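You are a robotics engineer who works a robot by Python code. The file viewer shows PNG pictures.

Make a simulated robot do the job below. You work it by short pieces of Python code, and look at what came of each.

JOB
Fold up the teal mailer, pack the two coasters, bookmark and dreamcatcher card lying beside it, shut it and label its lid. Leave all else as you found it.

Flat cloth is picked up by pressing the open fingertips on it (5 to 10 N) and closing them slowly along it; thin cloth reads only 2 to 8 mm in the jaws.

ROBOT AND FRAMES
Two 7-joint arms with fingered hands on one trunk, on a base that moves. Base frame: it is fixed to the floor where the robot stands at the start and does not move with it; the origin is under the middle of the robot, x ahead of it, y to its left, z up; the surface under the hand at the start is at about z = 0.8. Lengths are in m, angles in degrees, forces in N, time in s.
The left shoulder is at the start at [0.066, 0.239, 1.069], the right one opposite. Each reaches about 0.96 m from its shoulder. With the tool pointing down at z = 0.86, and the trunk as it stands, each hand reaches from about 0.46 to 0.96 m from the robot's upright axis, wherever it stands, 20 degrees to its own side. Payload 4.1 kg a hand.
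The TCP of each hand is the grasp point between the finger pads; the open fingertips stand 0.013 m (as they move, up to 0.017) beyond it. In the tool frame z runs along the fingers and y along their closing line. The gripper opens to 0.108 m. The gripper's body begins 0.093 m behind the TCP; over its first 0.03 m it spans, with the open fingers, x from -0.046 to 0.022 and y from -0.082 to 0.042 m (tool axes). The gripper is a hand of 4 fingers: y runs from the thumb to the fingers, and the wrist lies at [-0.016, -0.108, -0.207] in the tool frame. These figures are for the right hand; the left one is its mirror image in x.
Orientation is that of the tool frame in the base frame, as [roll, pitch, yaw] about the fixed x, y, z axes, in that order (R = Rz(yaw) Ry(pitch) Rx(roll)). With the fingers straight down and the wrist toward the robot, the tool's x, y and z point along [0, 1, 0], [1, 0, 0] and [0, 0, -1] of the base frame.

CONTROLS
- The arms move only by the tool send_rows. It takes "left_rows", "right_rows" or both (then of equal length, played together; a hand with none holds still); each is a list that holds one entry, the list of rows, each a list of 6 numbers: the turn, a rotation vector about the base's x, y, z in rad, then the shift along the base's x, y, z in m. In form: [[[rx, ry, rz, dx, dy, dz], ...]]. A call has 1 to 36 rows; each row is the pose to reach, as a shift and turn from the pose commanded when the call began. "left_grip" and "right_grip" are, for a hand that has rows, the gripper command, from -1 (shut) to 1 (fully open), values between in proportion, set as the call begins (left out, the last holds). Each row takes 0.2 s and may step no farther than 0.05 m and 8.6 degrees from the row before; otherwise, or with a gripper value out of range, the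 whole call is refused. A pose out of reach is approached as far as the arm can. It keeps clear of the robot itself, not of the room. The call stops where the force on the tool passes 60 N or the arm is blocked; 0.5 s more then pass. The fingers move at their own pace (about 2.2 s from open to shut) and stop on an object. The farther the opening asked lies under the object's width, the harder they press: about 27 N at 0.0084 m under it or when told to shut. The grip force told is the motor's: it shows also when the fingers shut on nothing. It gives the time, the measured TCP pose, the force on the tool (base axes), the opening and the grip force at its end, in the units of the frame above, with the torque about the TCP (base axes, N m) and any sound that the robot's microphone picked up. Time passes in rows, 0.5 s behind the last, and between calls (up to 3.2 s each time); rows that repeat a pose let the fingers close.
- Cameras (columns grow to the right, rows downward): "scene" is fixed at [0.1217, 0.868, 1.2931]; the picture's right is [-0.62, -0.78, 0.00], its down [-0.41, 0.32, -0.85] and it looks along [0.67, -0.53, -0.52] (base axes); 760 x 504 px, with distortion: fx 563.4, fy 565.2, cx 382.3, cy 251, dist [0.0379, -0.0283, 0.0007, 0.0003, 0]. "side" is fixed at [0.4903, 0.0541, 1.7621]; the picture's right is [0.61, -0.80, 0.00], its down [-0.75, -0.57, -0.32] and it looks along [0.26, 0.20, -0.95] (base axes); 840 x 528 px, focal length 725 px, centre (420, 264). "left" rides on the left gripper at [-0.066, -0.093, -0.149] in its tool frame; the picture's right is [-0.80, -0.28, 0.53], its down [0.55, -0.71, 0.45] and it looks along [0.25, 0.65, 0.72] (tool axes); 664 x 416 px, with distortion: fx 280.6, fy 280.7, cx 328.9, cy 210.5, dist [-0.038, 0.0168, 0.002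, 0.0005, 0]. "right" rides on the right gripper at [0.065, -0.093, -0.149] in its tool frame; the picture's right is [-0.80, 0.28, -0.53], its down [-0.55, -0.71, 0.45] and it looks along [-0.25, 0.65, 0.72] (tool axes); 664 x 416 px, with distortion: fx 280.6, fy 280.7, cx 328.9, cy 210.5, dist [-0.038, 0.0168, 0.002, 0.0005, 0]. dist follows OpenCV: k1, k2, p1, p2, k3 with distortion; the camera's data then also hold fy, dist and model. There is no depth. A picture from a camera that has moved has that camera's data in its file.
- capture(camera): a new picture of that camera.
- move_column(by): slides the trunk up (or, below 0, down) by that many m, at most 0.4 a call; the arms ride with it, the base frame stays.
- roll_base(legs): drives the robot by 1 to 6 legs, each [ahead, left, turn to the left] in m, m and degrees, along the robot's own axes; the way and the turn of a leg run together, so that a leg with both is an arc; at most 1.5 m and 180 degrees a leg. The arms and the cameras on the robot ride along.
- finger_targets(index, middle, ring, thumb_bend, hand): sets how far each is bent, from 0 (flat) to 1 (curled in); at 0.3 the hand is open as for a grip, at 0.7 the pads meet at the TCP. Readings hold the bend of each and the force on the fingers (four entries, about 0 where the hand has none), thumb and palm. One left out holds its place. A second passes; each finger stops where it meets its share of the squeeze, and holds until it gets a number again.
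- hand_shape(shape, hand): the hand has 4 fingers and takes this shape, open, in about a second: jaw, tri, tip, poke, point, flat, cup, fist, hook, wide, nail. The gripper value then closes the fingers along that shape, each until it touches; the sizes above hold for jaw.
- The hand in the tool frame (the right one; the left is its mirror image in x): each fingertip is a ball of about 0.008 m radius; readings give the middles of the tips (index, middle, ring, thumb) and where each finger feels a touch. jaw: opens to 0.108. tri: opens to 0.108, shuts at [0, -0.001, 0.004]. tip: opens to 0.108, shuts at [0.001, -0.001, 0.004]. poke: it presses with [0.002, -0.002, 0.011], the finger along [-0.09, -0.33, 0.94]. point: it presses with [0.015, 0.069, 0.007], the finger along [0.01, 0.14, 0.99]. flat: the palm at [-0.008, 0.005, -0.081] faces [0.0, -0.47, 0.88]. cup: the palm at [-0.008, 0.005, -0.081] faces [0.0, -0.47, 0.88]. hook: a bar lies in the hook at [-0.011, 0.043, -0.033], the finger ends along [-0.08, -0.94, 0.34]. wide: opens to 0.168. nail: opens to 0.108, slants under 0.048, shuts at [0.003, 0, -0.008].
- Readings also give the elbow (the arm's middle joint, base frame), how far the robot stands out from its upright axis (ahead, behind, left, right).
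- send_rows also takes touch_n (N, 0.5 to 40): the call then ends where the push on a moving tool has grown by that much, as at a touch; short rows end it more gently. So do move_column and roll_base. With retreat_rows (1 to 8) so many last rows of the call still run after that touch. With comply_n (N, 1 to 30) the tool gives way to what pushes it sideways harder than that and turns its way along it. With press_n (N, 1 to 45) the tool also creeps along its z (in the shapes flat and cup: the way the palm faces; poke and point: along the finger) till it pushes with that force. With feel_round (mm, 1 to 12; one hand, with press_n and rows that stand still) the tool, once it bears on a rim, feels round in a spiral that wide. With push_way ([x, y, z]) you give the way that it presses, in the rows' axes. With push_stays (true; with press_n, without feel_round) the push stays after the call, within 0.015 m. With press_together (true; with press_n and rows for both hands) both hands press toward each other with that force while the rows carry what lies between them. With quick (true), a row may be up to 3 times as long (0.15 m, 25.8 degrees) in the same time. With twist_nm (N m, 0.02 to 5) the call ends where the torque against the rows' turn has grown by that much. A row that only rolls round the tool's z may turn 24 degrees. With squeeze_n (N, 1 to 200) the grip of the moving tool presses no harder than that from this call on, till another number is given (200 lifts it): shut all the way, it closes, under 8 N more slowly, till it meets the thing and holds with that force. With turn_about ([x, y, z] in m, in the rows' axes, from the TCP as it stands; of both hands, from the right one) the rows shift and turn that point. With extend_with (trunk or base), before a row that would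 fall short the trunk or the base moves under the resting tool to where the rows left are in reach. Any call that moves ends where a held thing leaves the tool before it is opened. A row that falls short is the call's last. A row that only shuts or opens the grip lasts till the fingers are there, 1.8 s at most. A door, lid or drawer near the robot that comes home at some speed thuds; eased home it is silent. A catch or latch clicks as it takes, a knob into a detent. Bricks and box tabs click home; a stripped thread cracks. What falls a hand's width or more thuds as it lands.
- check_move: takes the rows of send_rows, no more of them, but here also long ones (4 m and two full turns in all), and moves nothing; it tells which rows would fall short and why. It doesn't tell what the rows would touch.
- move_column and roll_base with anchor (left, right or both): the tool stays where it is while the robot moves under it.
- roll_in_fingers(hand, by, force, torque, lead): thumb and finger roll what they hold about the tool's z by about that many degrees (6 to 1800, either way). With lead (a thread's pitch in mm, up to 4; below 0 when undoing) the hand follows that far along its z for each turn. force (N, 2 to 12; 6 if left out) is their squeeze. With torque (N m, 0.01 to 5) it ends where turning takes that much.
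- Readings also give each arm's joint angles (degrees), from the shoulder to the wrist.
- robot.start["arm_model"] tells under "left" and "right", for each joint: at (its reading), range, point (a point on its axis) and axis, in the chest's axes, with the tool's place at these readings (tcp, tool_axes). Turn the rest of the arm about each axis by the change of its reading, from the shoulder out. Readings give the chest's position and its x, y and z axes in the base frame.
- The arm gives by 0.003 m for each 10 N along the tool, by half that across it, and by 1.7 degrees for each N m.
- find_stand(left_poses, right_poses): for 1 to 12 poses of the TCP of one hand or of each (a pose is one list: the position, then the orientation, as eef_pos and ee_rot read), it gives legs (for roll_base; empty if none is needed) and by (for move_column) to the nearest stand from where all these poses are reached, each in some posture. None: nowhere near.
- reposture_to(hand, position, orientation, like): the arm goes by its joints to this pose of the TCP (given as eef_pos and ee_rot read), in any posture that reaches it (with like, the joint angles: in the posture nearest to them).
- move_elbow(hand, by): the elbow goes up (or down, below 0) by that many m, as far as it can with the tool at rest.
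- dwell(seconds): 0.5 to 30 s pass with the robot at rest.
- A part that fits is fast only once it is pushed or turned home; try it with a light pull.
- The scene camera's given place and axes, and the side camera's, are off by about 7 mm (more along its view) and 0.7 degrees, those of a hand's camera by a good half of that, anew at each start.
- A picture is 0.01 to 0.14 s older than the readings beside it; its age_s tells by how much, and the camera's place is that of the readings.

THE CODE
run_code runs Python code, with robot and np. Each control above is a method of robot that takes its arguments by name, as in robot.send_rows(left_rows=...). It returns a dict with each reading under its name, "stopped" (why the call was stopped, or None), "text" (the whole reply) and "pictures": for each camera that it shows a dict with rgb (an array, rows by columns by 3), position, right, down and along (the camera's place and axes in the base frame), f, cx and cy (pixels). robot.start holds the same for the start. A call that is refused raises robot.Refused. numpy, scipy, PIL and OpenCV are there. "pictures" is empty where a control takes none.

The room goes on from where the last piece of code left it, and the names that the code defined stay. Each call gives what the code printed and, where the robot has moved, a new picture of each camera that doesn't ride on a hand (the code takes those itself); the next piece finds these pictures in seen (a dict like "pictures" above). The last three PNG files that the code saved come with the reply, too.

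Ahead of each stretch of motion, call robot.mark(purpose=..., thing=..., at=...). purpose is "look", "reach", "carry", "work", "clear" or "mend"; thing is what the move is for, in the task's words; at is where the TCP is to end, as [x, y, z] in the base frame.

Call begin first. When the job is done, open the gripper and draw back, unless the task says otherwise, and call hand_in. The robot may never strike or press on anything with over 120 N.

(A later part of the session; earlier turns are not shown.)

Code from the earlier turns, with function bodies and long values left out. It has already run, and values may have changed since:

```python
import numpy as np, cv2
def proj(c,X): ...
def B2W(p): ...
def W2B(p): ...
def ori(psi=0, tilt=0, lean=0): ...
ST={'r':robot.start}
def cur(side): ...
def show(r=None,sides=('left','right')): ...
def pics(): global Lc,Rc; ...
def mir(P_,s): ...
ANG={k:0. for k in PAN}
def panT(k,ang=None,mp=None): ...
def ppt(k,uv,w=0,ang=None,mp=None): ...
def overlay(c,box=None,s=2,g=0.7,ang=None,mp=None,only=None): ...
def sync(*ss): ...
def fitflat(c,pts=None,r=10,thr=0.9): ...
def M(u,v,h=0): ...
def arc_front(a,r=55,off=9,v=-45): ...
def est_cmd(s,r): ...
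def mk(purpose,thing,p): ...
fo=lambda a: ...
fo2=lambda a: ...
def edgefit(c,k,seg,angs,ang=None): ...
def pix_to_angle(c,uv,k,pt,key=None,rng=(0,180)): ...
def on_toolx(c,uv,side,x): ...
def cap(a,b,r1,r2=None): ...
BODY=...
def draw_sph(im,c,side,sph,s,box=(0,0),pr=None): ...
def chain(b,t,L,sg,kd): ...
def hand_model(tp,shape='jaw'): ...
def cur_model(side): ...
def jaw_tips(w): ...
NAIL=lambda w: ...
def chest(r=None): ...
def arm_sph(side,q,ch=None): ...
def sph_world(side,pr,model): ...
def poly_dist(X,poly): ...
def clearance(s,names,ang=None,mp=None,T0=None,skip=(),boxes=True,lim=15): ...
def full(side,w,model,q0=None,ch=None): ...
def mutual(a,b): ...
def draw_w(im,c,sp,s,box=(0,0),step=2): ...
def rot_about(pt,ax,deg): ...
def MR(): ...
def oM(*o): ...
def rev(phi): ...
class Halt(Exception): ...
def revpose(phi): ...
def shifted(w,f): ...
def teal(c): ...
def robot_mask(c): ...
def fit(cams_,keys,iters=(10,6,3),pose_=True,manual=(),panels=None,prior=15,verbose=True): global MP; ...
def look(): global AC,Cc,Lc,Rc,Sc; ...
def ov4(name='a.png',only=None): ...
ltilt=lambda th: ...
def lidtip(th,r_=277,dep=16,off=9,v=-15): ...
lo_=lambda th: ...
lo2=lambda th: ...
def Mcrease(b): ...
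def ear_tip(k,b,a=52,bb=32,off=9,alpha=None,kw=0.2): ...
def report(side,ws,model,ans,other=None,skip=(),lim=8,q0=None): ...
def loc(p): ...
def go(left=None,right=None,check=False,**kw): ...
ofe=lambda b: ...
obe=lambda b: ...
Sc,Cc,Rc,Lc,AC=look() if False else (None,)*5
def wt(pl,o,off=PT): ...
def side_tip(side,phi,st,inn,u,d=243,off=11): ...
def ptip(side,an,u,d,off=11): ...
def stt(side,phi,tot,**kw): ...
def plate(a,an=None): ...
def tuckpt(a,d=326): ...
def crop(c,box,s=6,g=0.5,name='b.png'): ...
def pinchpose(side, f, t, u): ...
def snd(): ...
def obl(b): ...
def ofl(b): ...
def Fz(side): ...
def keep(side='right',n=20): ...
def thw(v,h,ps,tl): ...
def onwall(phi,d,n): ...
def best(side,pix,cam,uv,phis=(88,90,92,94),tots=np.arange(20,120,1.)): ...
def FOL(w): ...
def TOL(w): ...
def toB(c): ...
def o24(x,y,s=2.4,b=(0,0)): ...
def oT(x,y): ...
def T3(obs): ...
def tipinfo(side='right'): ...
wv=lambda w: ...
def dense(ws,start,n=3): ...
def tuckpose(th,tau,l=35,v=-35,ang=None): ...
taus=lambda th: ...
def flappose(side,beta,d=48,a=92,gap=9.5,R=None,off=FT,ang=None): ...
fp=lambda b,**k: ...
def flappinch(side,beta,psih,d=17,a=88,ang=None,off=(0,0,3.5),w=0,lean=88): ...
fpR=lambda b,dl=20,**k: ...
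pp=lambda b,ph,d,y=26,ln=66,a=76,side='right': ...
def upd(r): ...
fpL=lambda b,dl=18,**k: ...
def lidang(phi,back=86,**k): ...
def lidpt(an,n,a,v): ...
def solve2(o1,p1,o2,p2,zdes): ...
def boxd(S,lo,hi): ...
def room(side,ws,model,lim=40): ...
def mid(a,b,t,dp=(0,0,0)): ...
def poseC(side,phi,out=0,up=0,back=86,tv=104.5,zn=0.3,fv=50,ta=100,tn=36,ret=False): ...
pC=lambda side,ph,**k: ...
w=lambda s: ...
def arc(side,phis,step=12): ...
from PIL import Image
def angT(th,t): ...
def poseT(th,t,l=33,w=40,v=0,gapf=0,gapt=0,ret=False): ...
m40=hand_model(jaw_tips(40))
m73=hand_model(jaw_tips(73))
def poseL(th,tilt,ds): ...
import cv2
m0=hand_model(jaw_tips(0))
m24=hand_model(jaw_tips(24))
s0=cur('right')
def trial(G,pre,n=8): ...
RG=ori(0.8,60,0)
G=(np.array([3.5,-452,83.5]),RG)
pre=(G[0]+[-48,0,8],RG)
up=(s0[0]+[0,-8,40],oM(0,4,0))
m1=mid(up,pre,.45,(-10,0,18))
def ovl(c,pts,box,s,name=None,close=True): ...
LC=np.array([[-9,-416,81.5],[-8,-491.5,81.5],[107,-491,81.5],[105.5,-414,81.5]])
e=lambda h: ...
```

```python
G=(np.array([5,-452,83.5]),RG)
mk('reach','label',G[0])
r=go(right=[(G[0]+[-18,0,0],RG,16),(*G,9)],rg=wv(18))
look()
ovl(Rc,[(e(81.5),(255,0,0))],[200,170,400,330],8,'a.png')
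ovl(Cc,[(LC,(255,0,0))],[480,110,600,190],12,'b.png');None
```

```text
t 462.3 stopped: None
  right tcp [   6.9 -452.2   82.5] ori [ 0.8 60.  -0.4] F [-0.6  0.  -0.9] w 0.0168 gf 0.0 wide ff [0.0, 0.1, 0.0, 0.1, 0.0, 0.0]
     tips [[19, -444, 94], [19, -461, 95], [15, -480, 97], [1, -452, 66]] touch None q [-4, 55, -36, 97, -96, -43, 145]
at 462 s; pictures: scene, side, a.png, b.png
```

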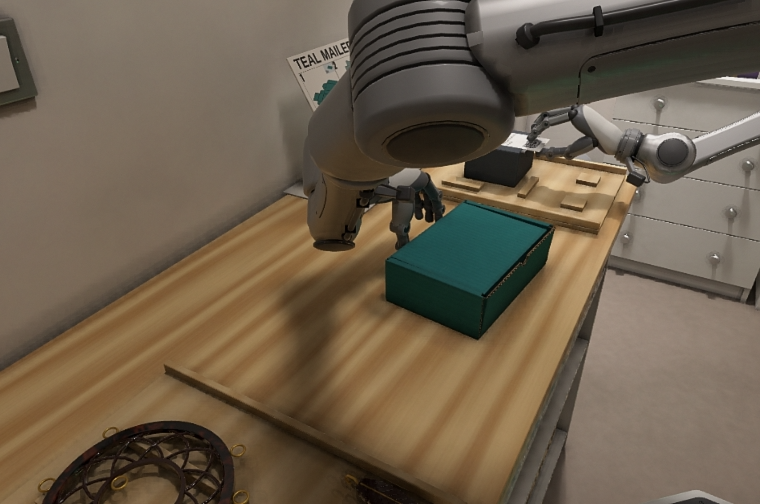

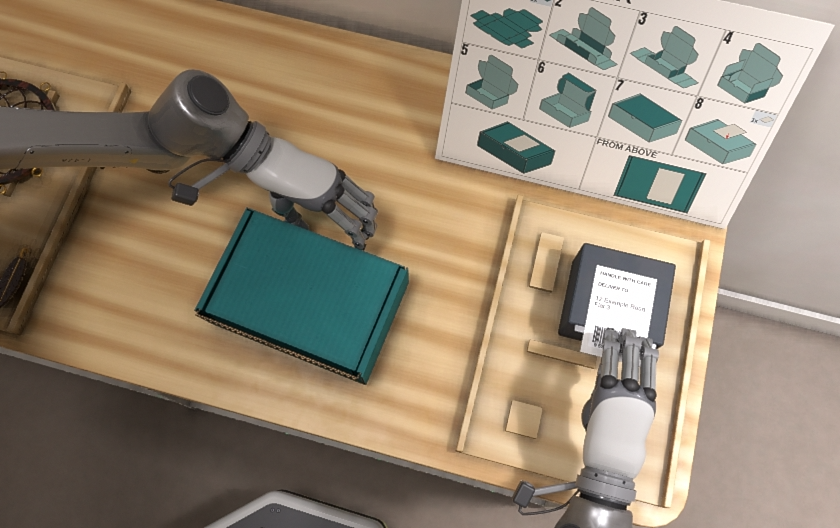

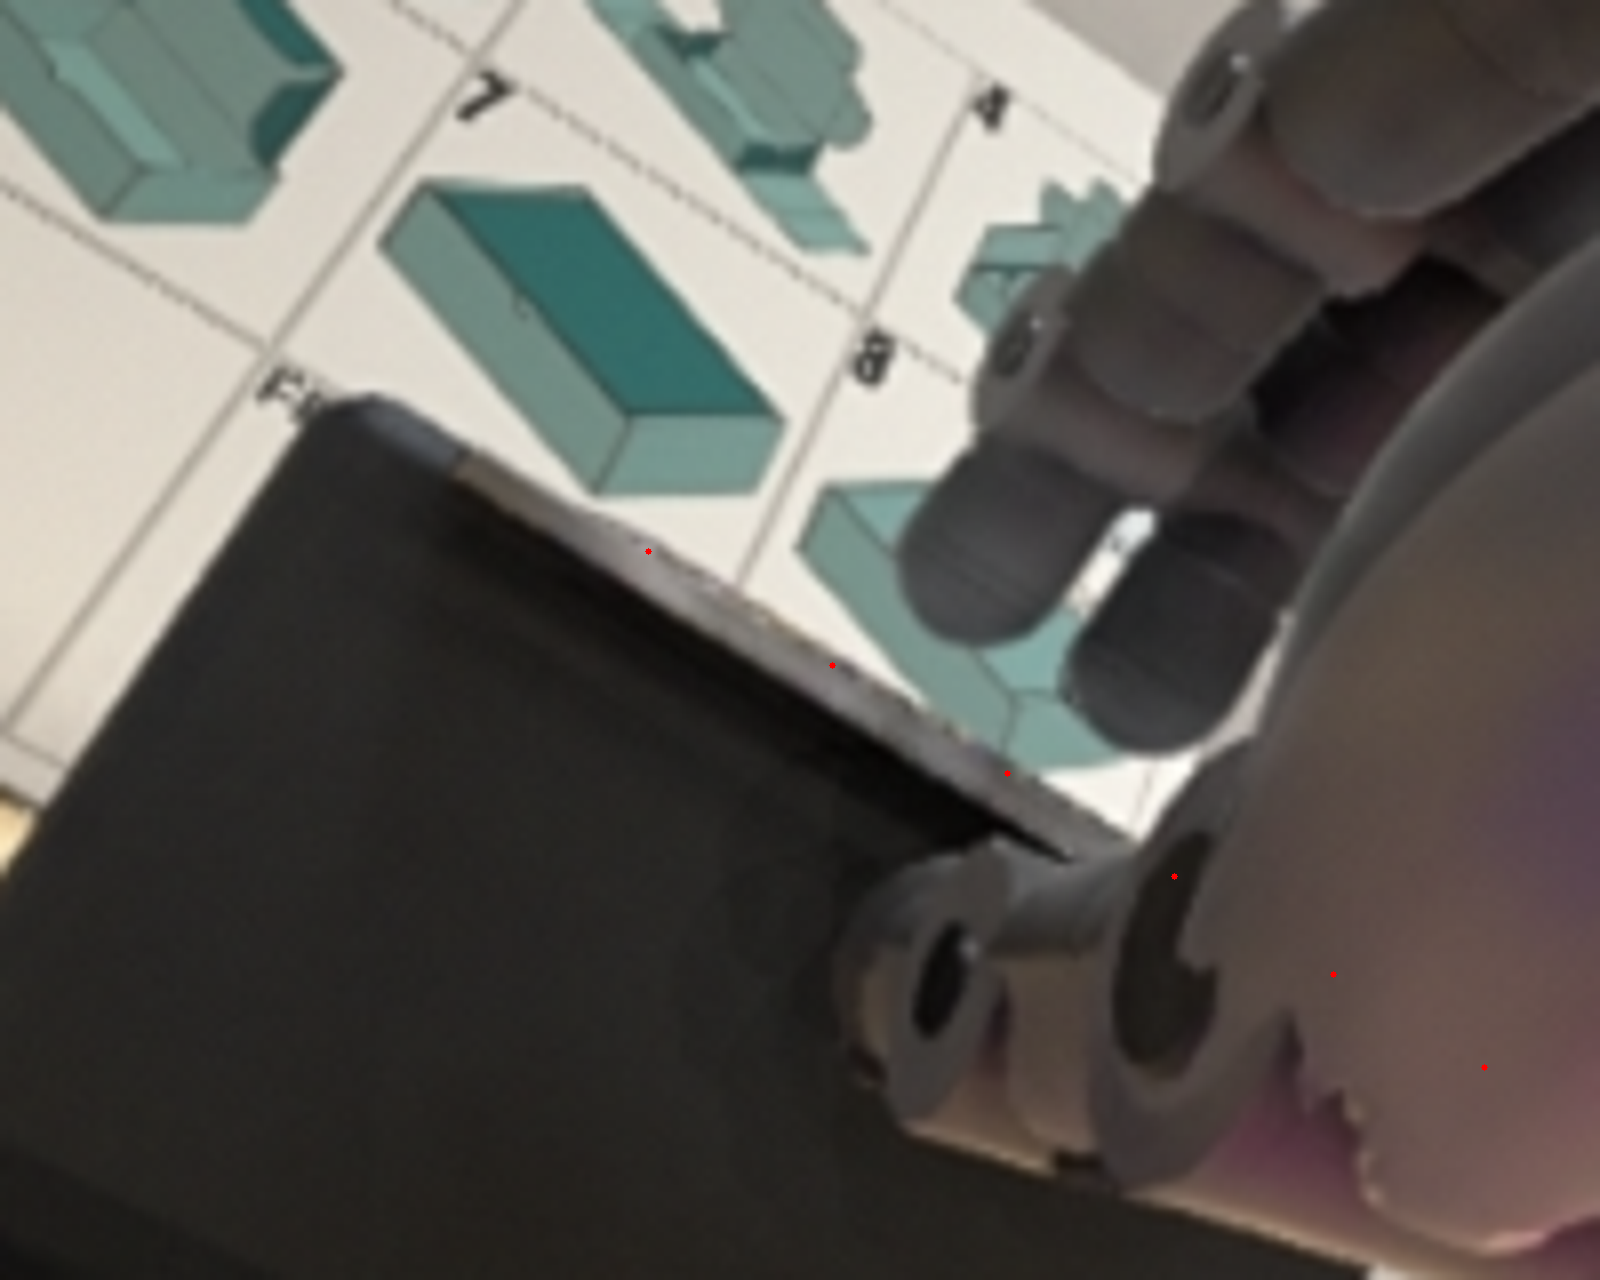

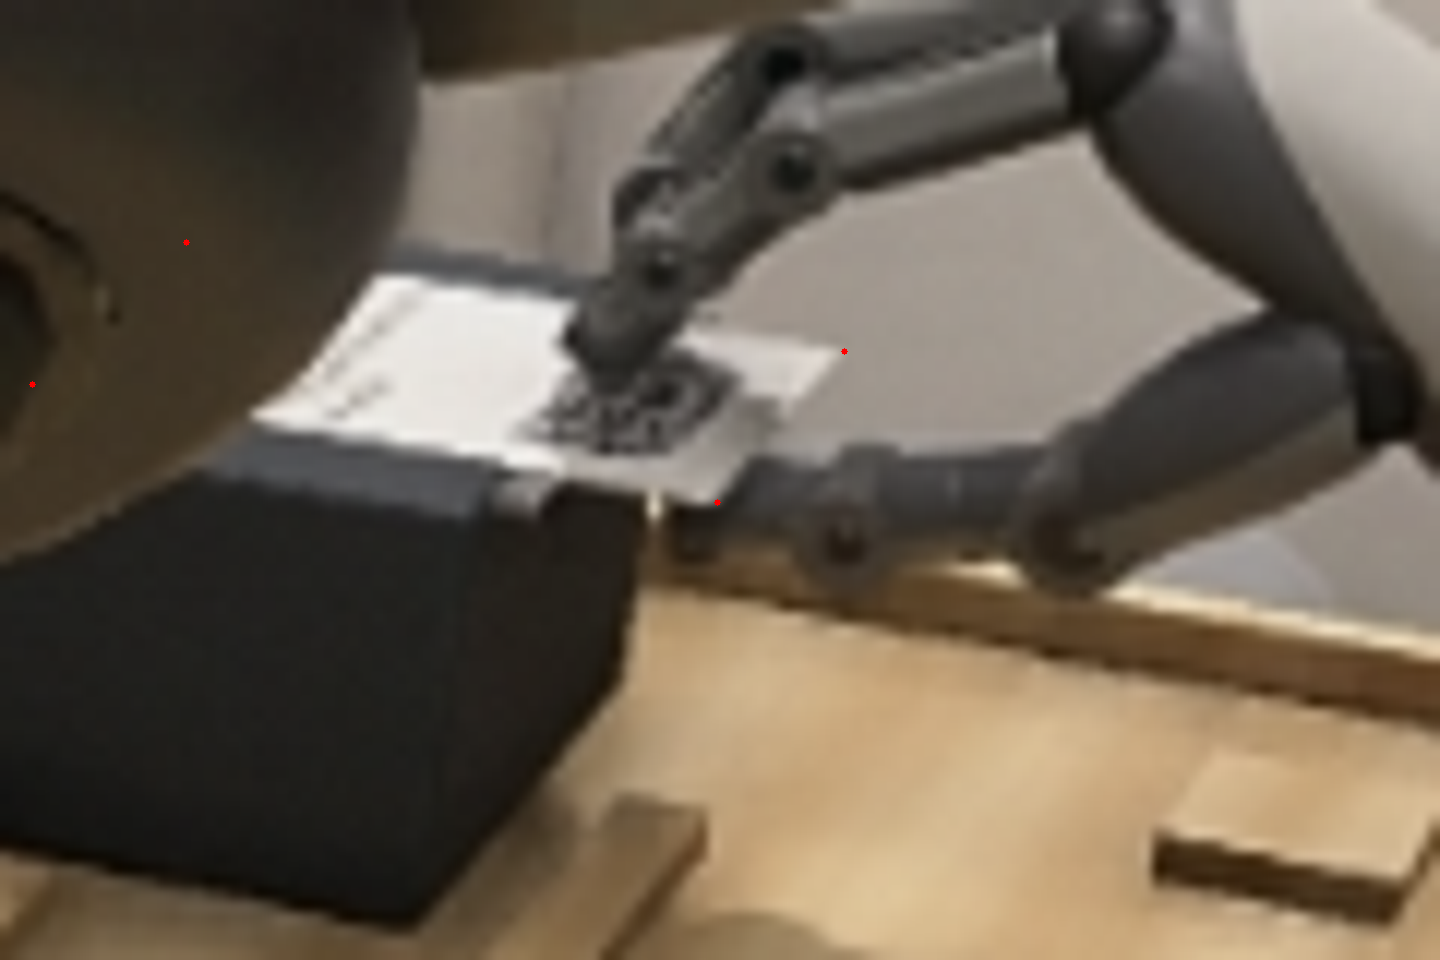

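```python
G2=(G[0]+[-2.5,0,1],RG)
mk('reach','label',G2[0])
r=go(right=[G2]*5,rg=0,squeeze_n=8)
look()
ovl(Rc,[(e(81.5),(255,0,0))],[200,170,400,330],8,'a.png')
ovl(Cc,[(LC,(255,0,0))],[480,110,600,190],12,'b.png');None
```

```text
t 463.8 stopped: None
  right tcp [   1.5 -451.4   86. ] ori [ 0.7 60.1 -0. ] F [0.6 0.1 2. ] w 0.0001 gf 7.6 wide ff [4.8, 1.5, 4.0, 0.0, 6.4, 0.0]
     tips [[10, -444, 90], [8, -460, 91], [5, -478, 90], [0, -451, 77]] touch [[9.4, -442.4, 83.7], [8.3, -460.2, 84.5], [4.2, -478.4, 84.7], [-4.9, -450.0, 84.9]] q [-5, 55, -35, 98, -95, -43, 145]
at 464 s; pictures: scene, side, a.png, b.png
```

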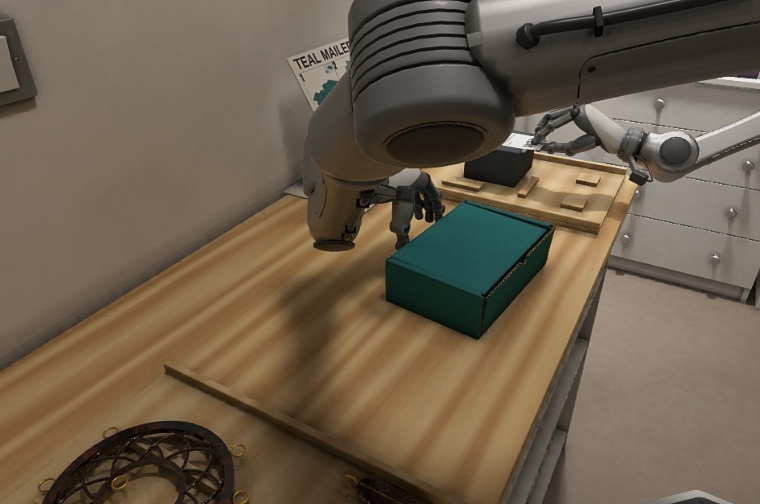

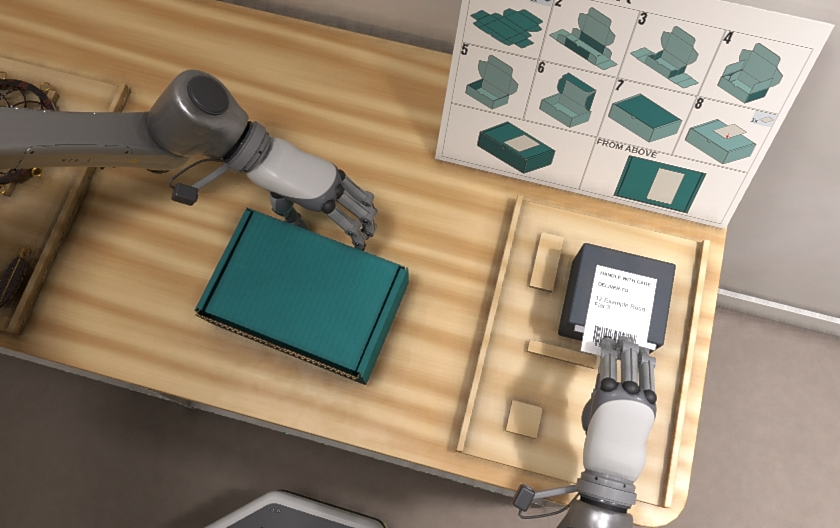

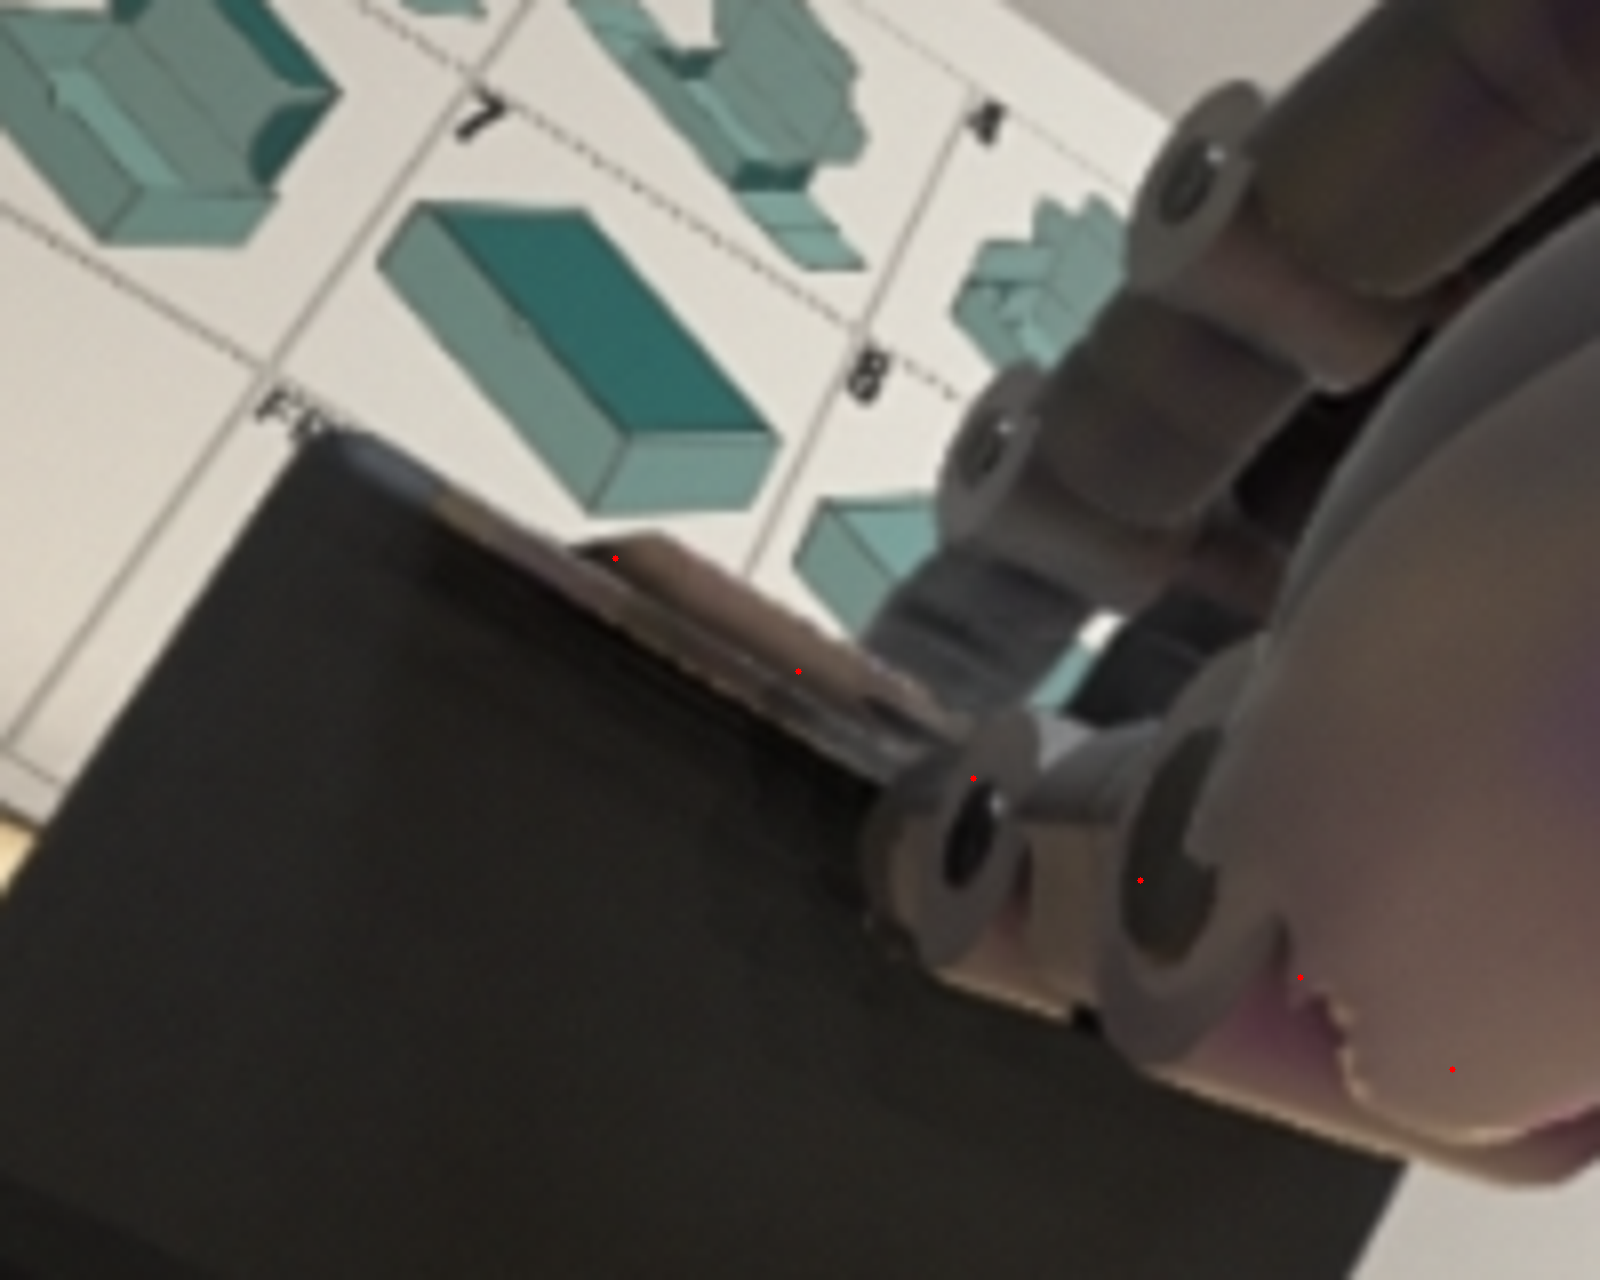

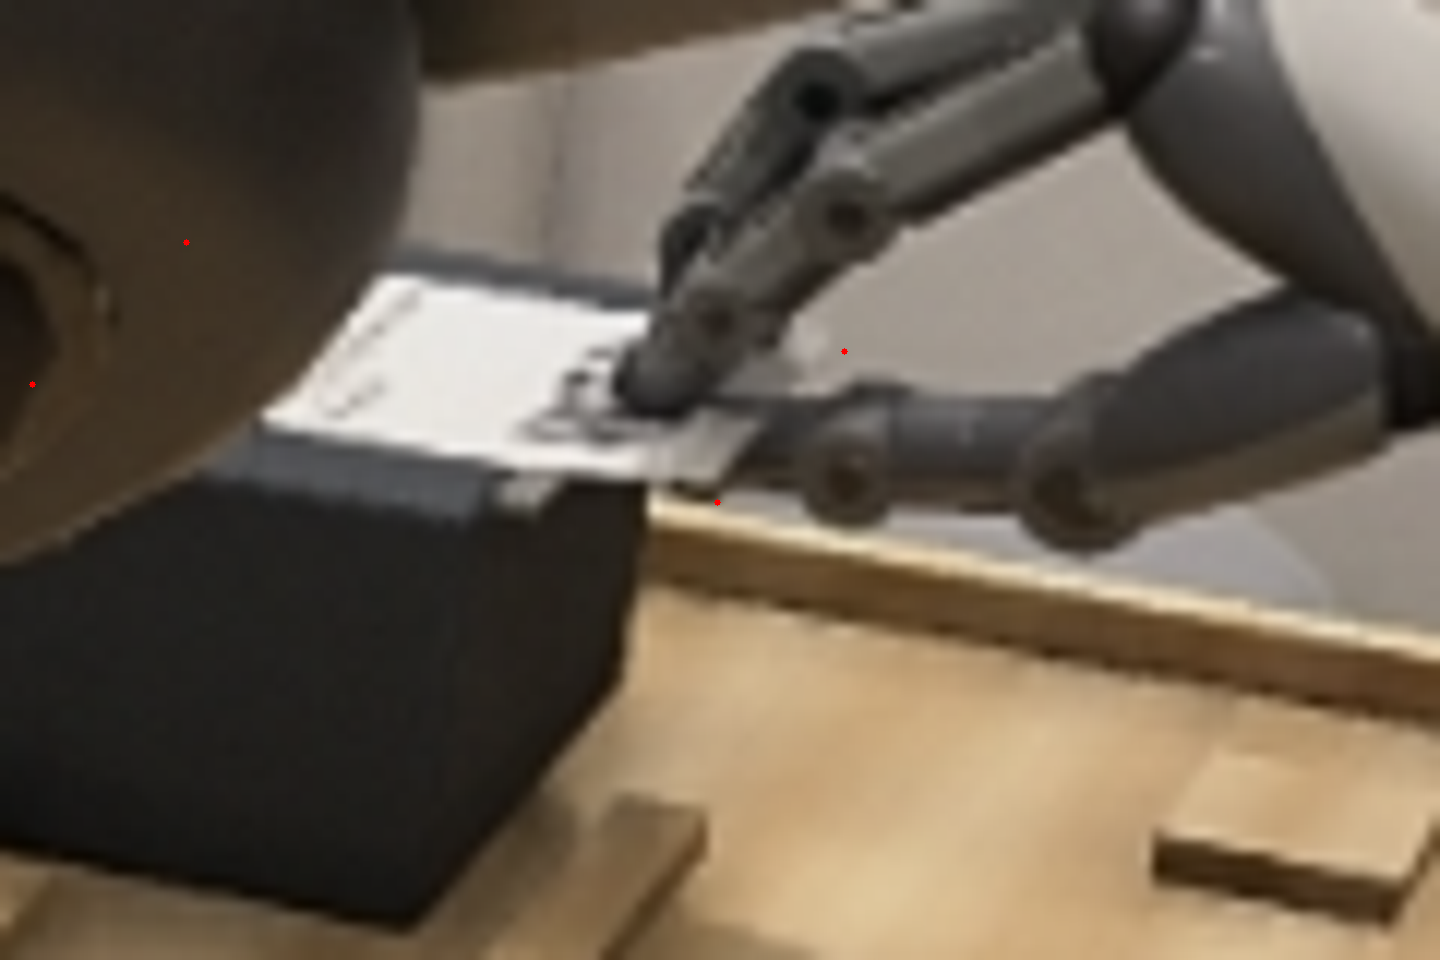

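```python
p,R=cur('right')
mk('work','label',p+[7,0,26])
try:
    r=go(right=[(p+[7,0,26],R,4)],touch_n=5,held=True)
except Halt as ex: print('halt',ex);show()
look()
ovl(Rc,[],[180,150,400,350],7,'a.png')
ovl(Cc,[(LC,(255,0,0))],[480,95,600,190],12,'b.png');None
```

```text
t 465.7 stopped: None
  right tcp [   8.8 -453.   111.7] ori [ 0.3 59.8  0.4] F [-0.7 -1.1 -0.1] w 0.0 gf 8.0 wide ff [3.4, 1.7, 0.0, 0.1, 6.0, 0.0]
     tips [[14, -445, 113], [16, -463, 116], [9, -480, 115], [8, -451, 104]] touch [[12.3, -444.6, 109.4], [11.6, -463.0, 111.0], None, [11.6, -451.2, 110.2]] q [-5, 56, -33, 102, -91, -41, 141]
at 466 s; pictures: scene, side, a.png, b.png
```

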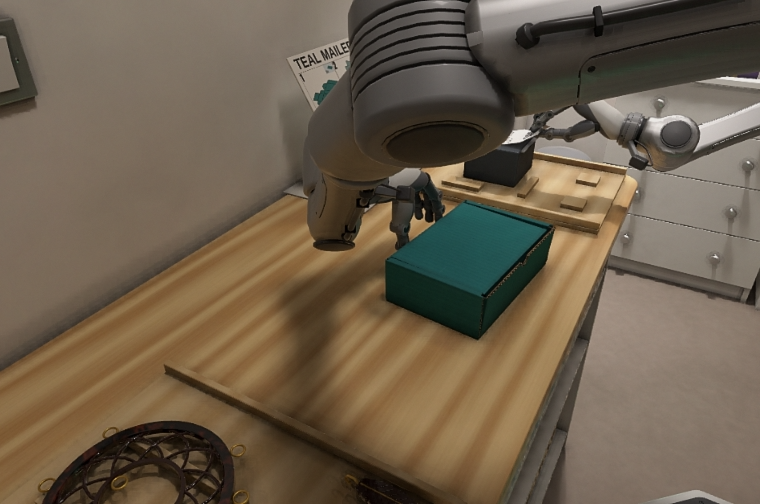

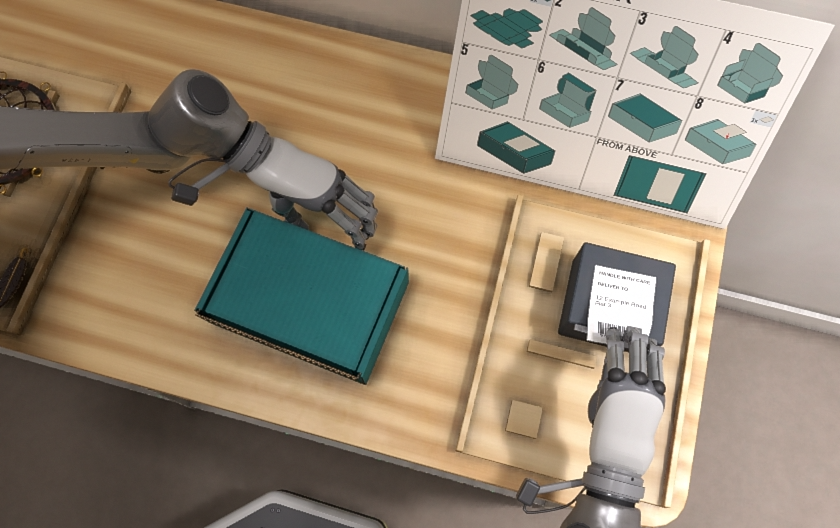

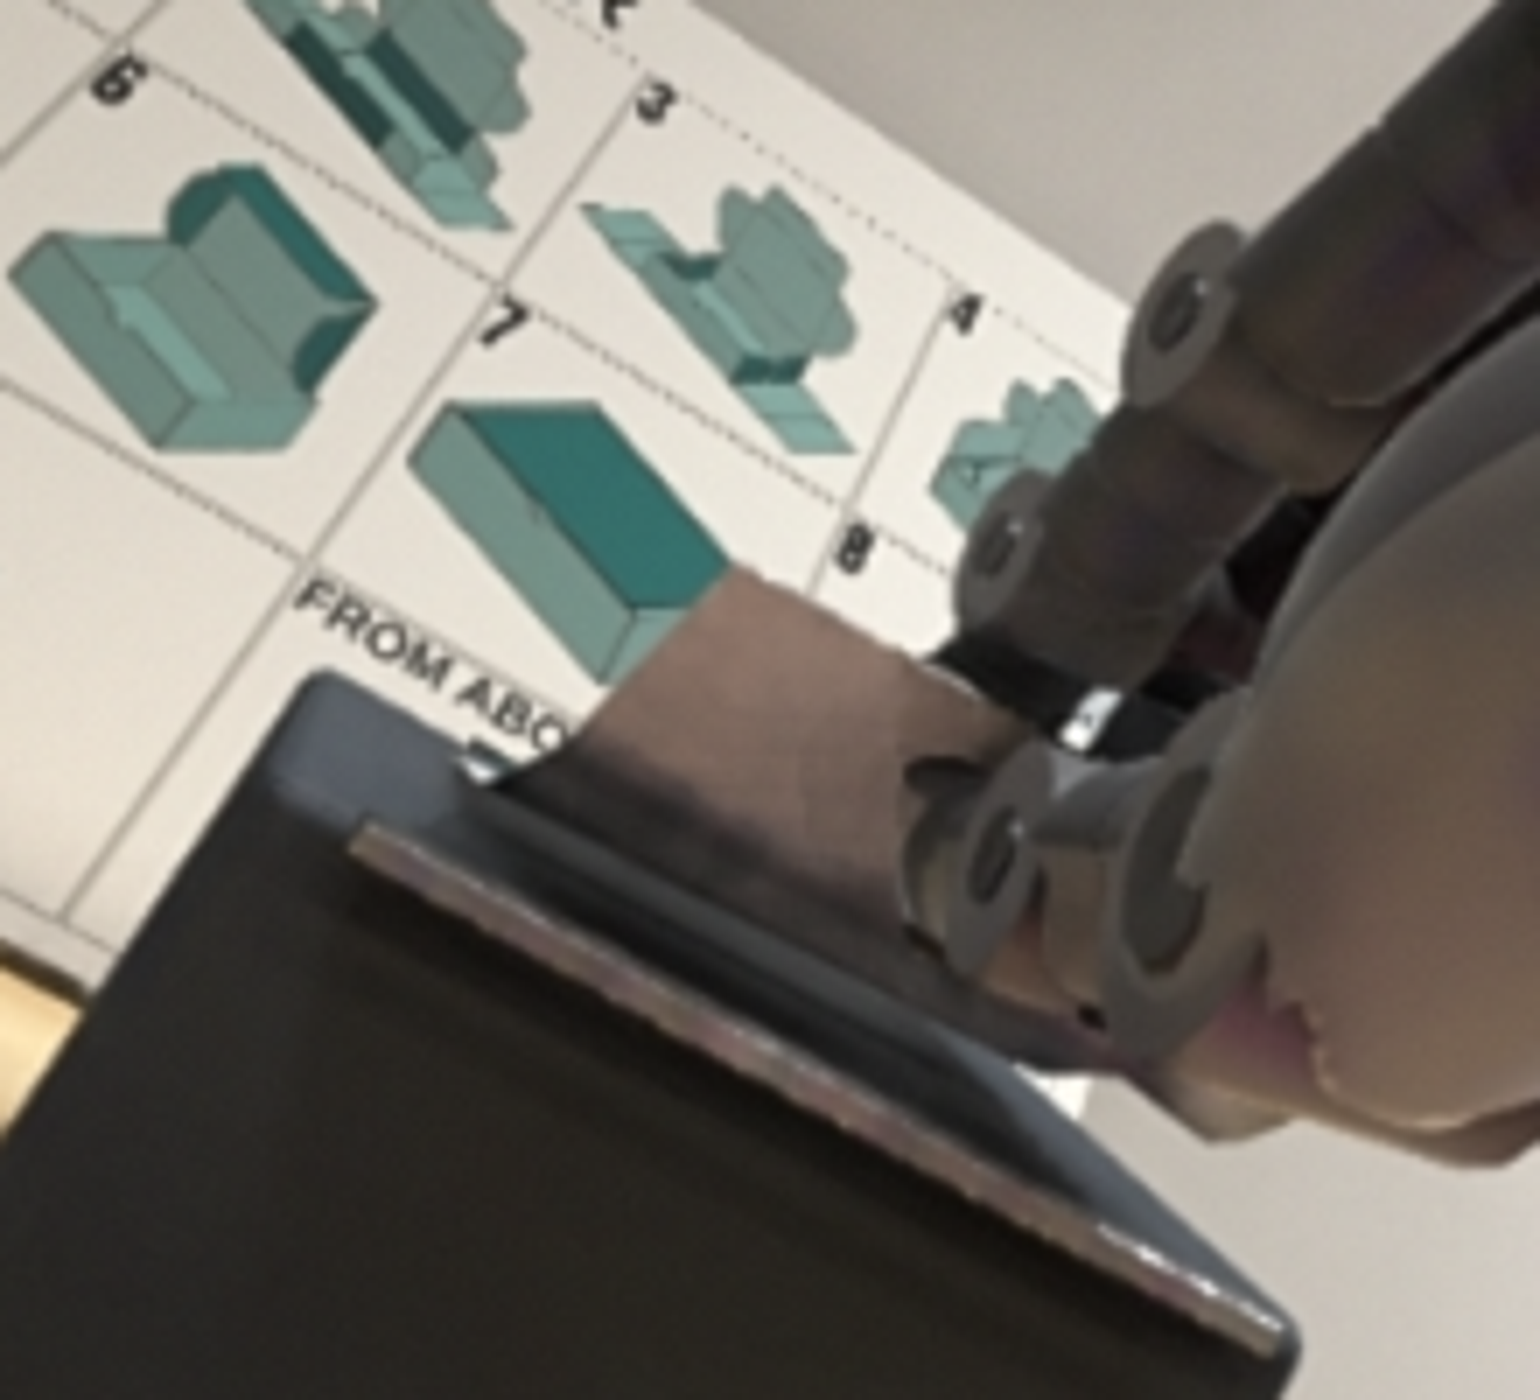

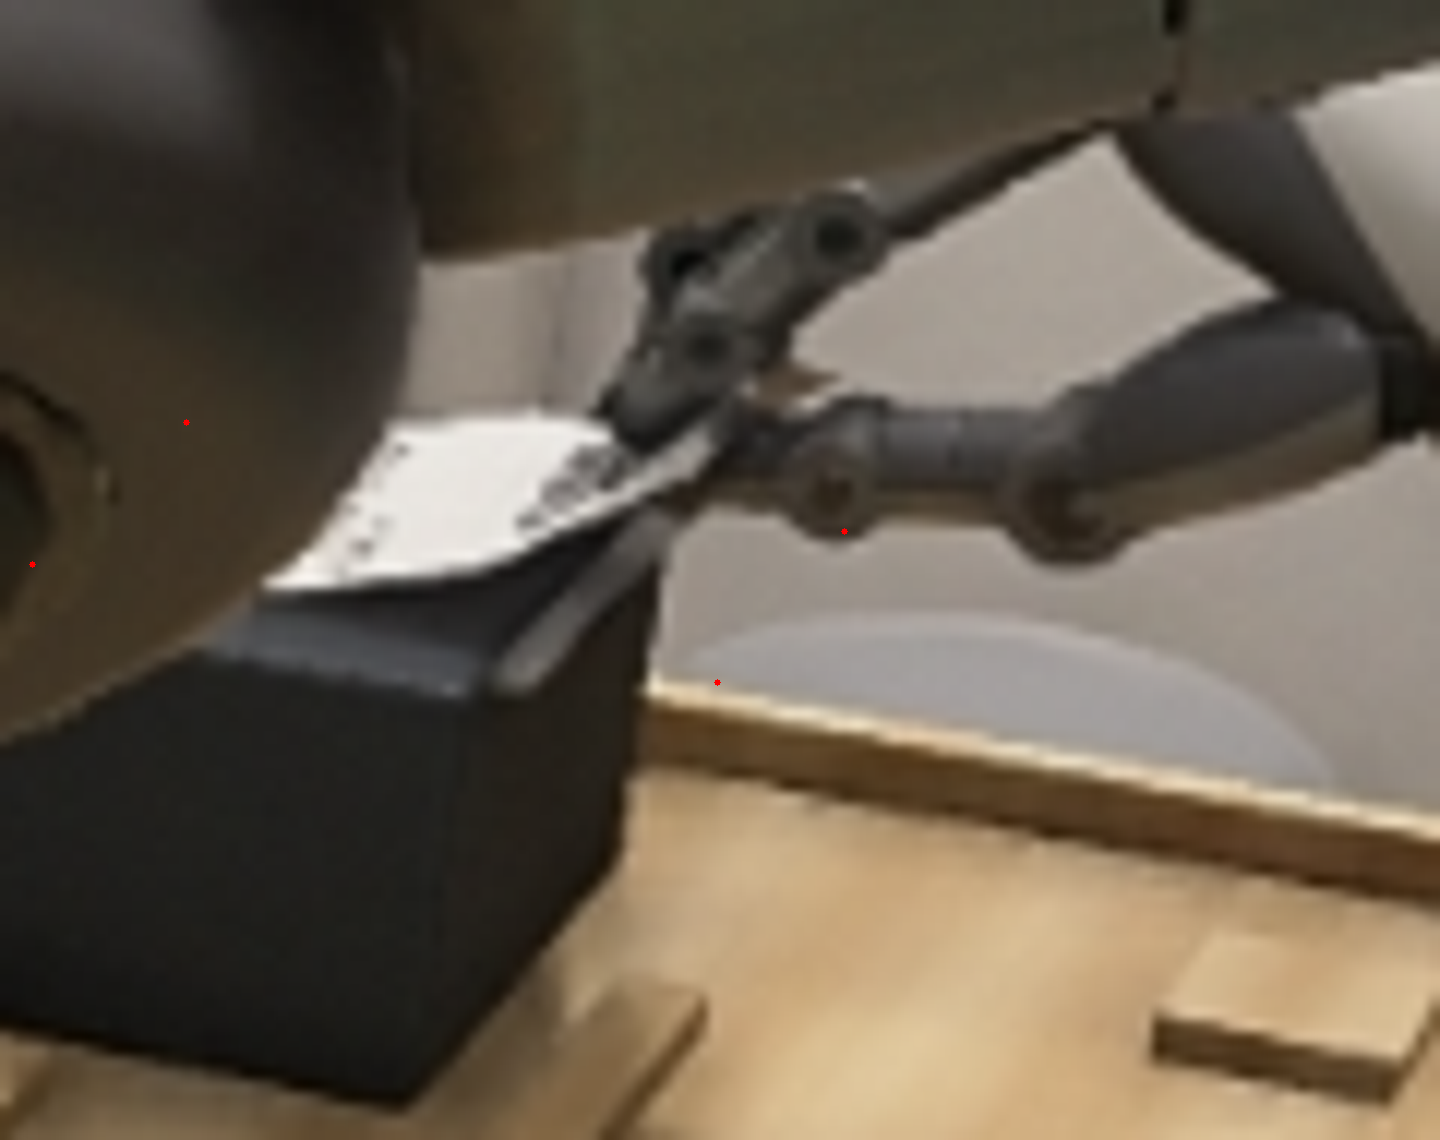

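```python
p,R=cur('right')
ws=[(p+[5,0,22],ori(0.8,63,0),6),(p+[0,0,65],ori(0,75,0),10)]
room('right',ws,m0,lim=50)
mk('work','label',ws[-1][0])
try:
    r=go(right=ws,touch_n=5,held=True)
except Halt as ex: print('halt',ex);show()
look()
ovl(Rc,[],[130,150,430,400],5,'a.png')
ovl(Sc,[],[540,220,720,400],7,'b.png');None
```

```text
0 [  15 -452  133] {'disp/thumbtip': 36, 'label/thumbtip': 32, 'rtray/arm': 44} [ -4  57 -33 102 -92 -42 142] [np.float64(0.0)]
1 [  10 -452  176] {'rtray/arm': 42} [  -4   56  -31  101 -102  -51  148] [np.float64(0.0)]
t 468.8 stopped: None
  right tcp [  10.5 -453.8  176.5] ori [-1.4 75.2  1.2] F [-0.3  0.2  0.3] w 0.0 gf 7.8 wide ff [3.2, 1.5, 0.0, 0.0, 5.8, 0.0]
     tips [[16, -446, 180], [16, -464, 182], [10, -481, 180], [10, -453, 170]] touch [[14.6, -445.8, 174.1], [12.3, -463.5, 176.4], None, [13.0, -451.4, 174.6]] q [-4, 56, -31, 102, -101, -51, 148]
at 469 s; pictures: scene, side, a.png, b.png
```

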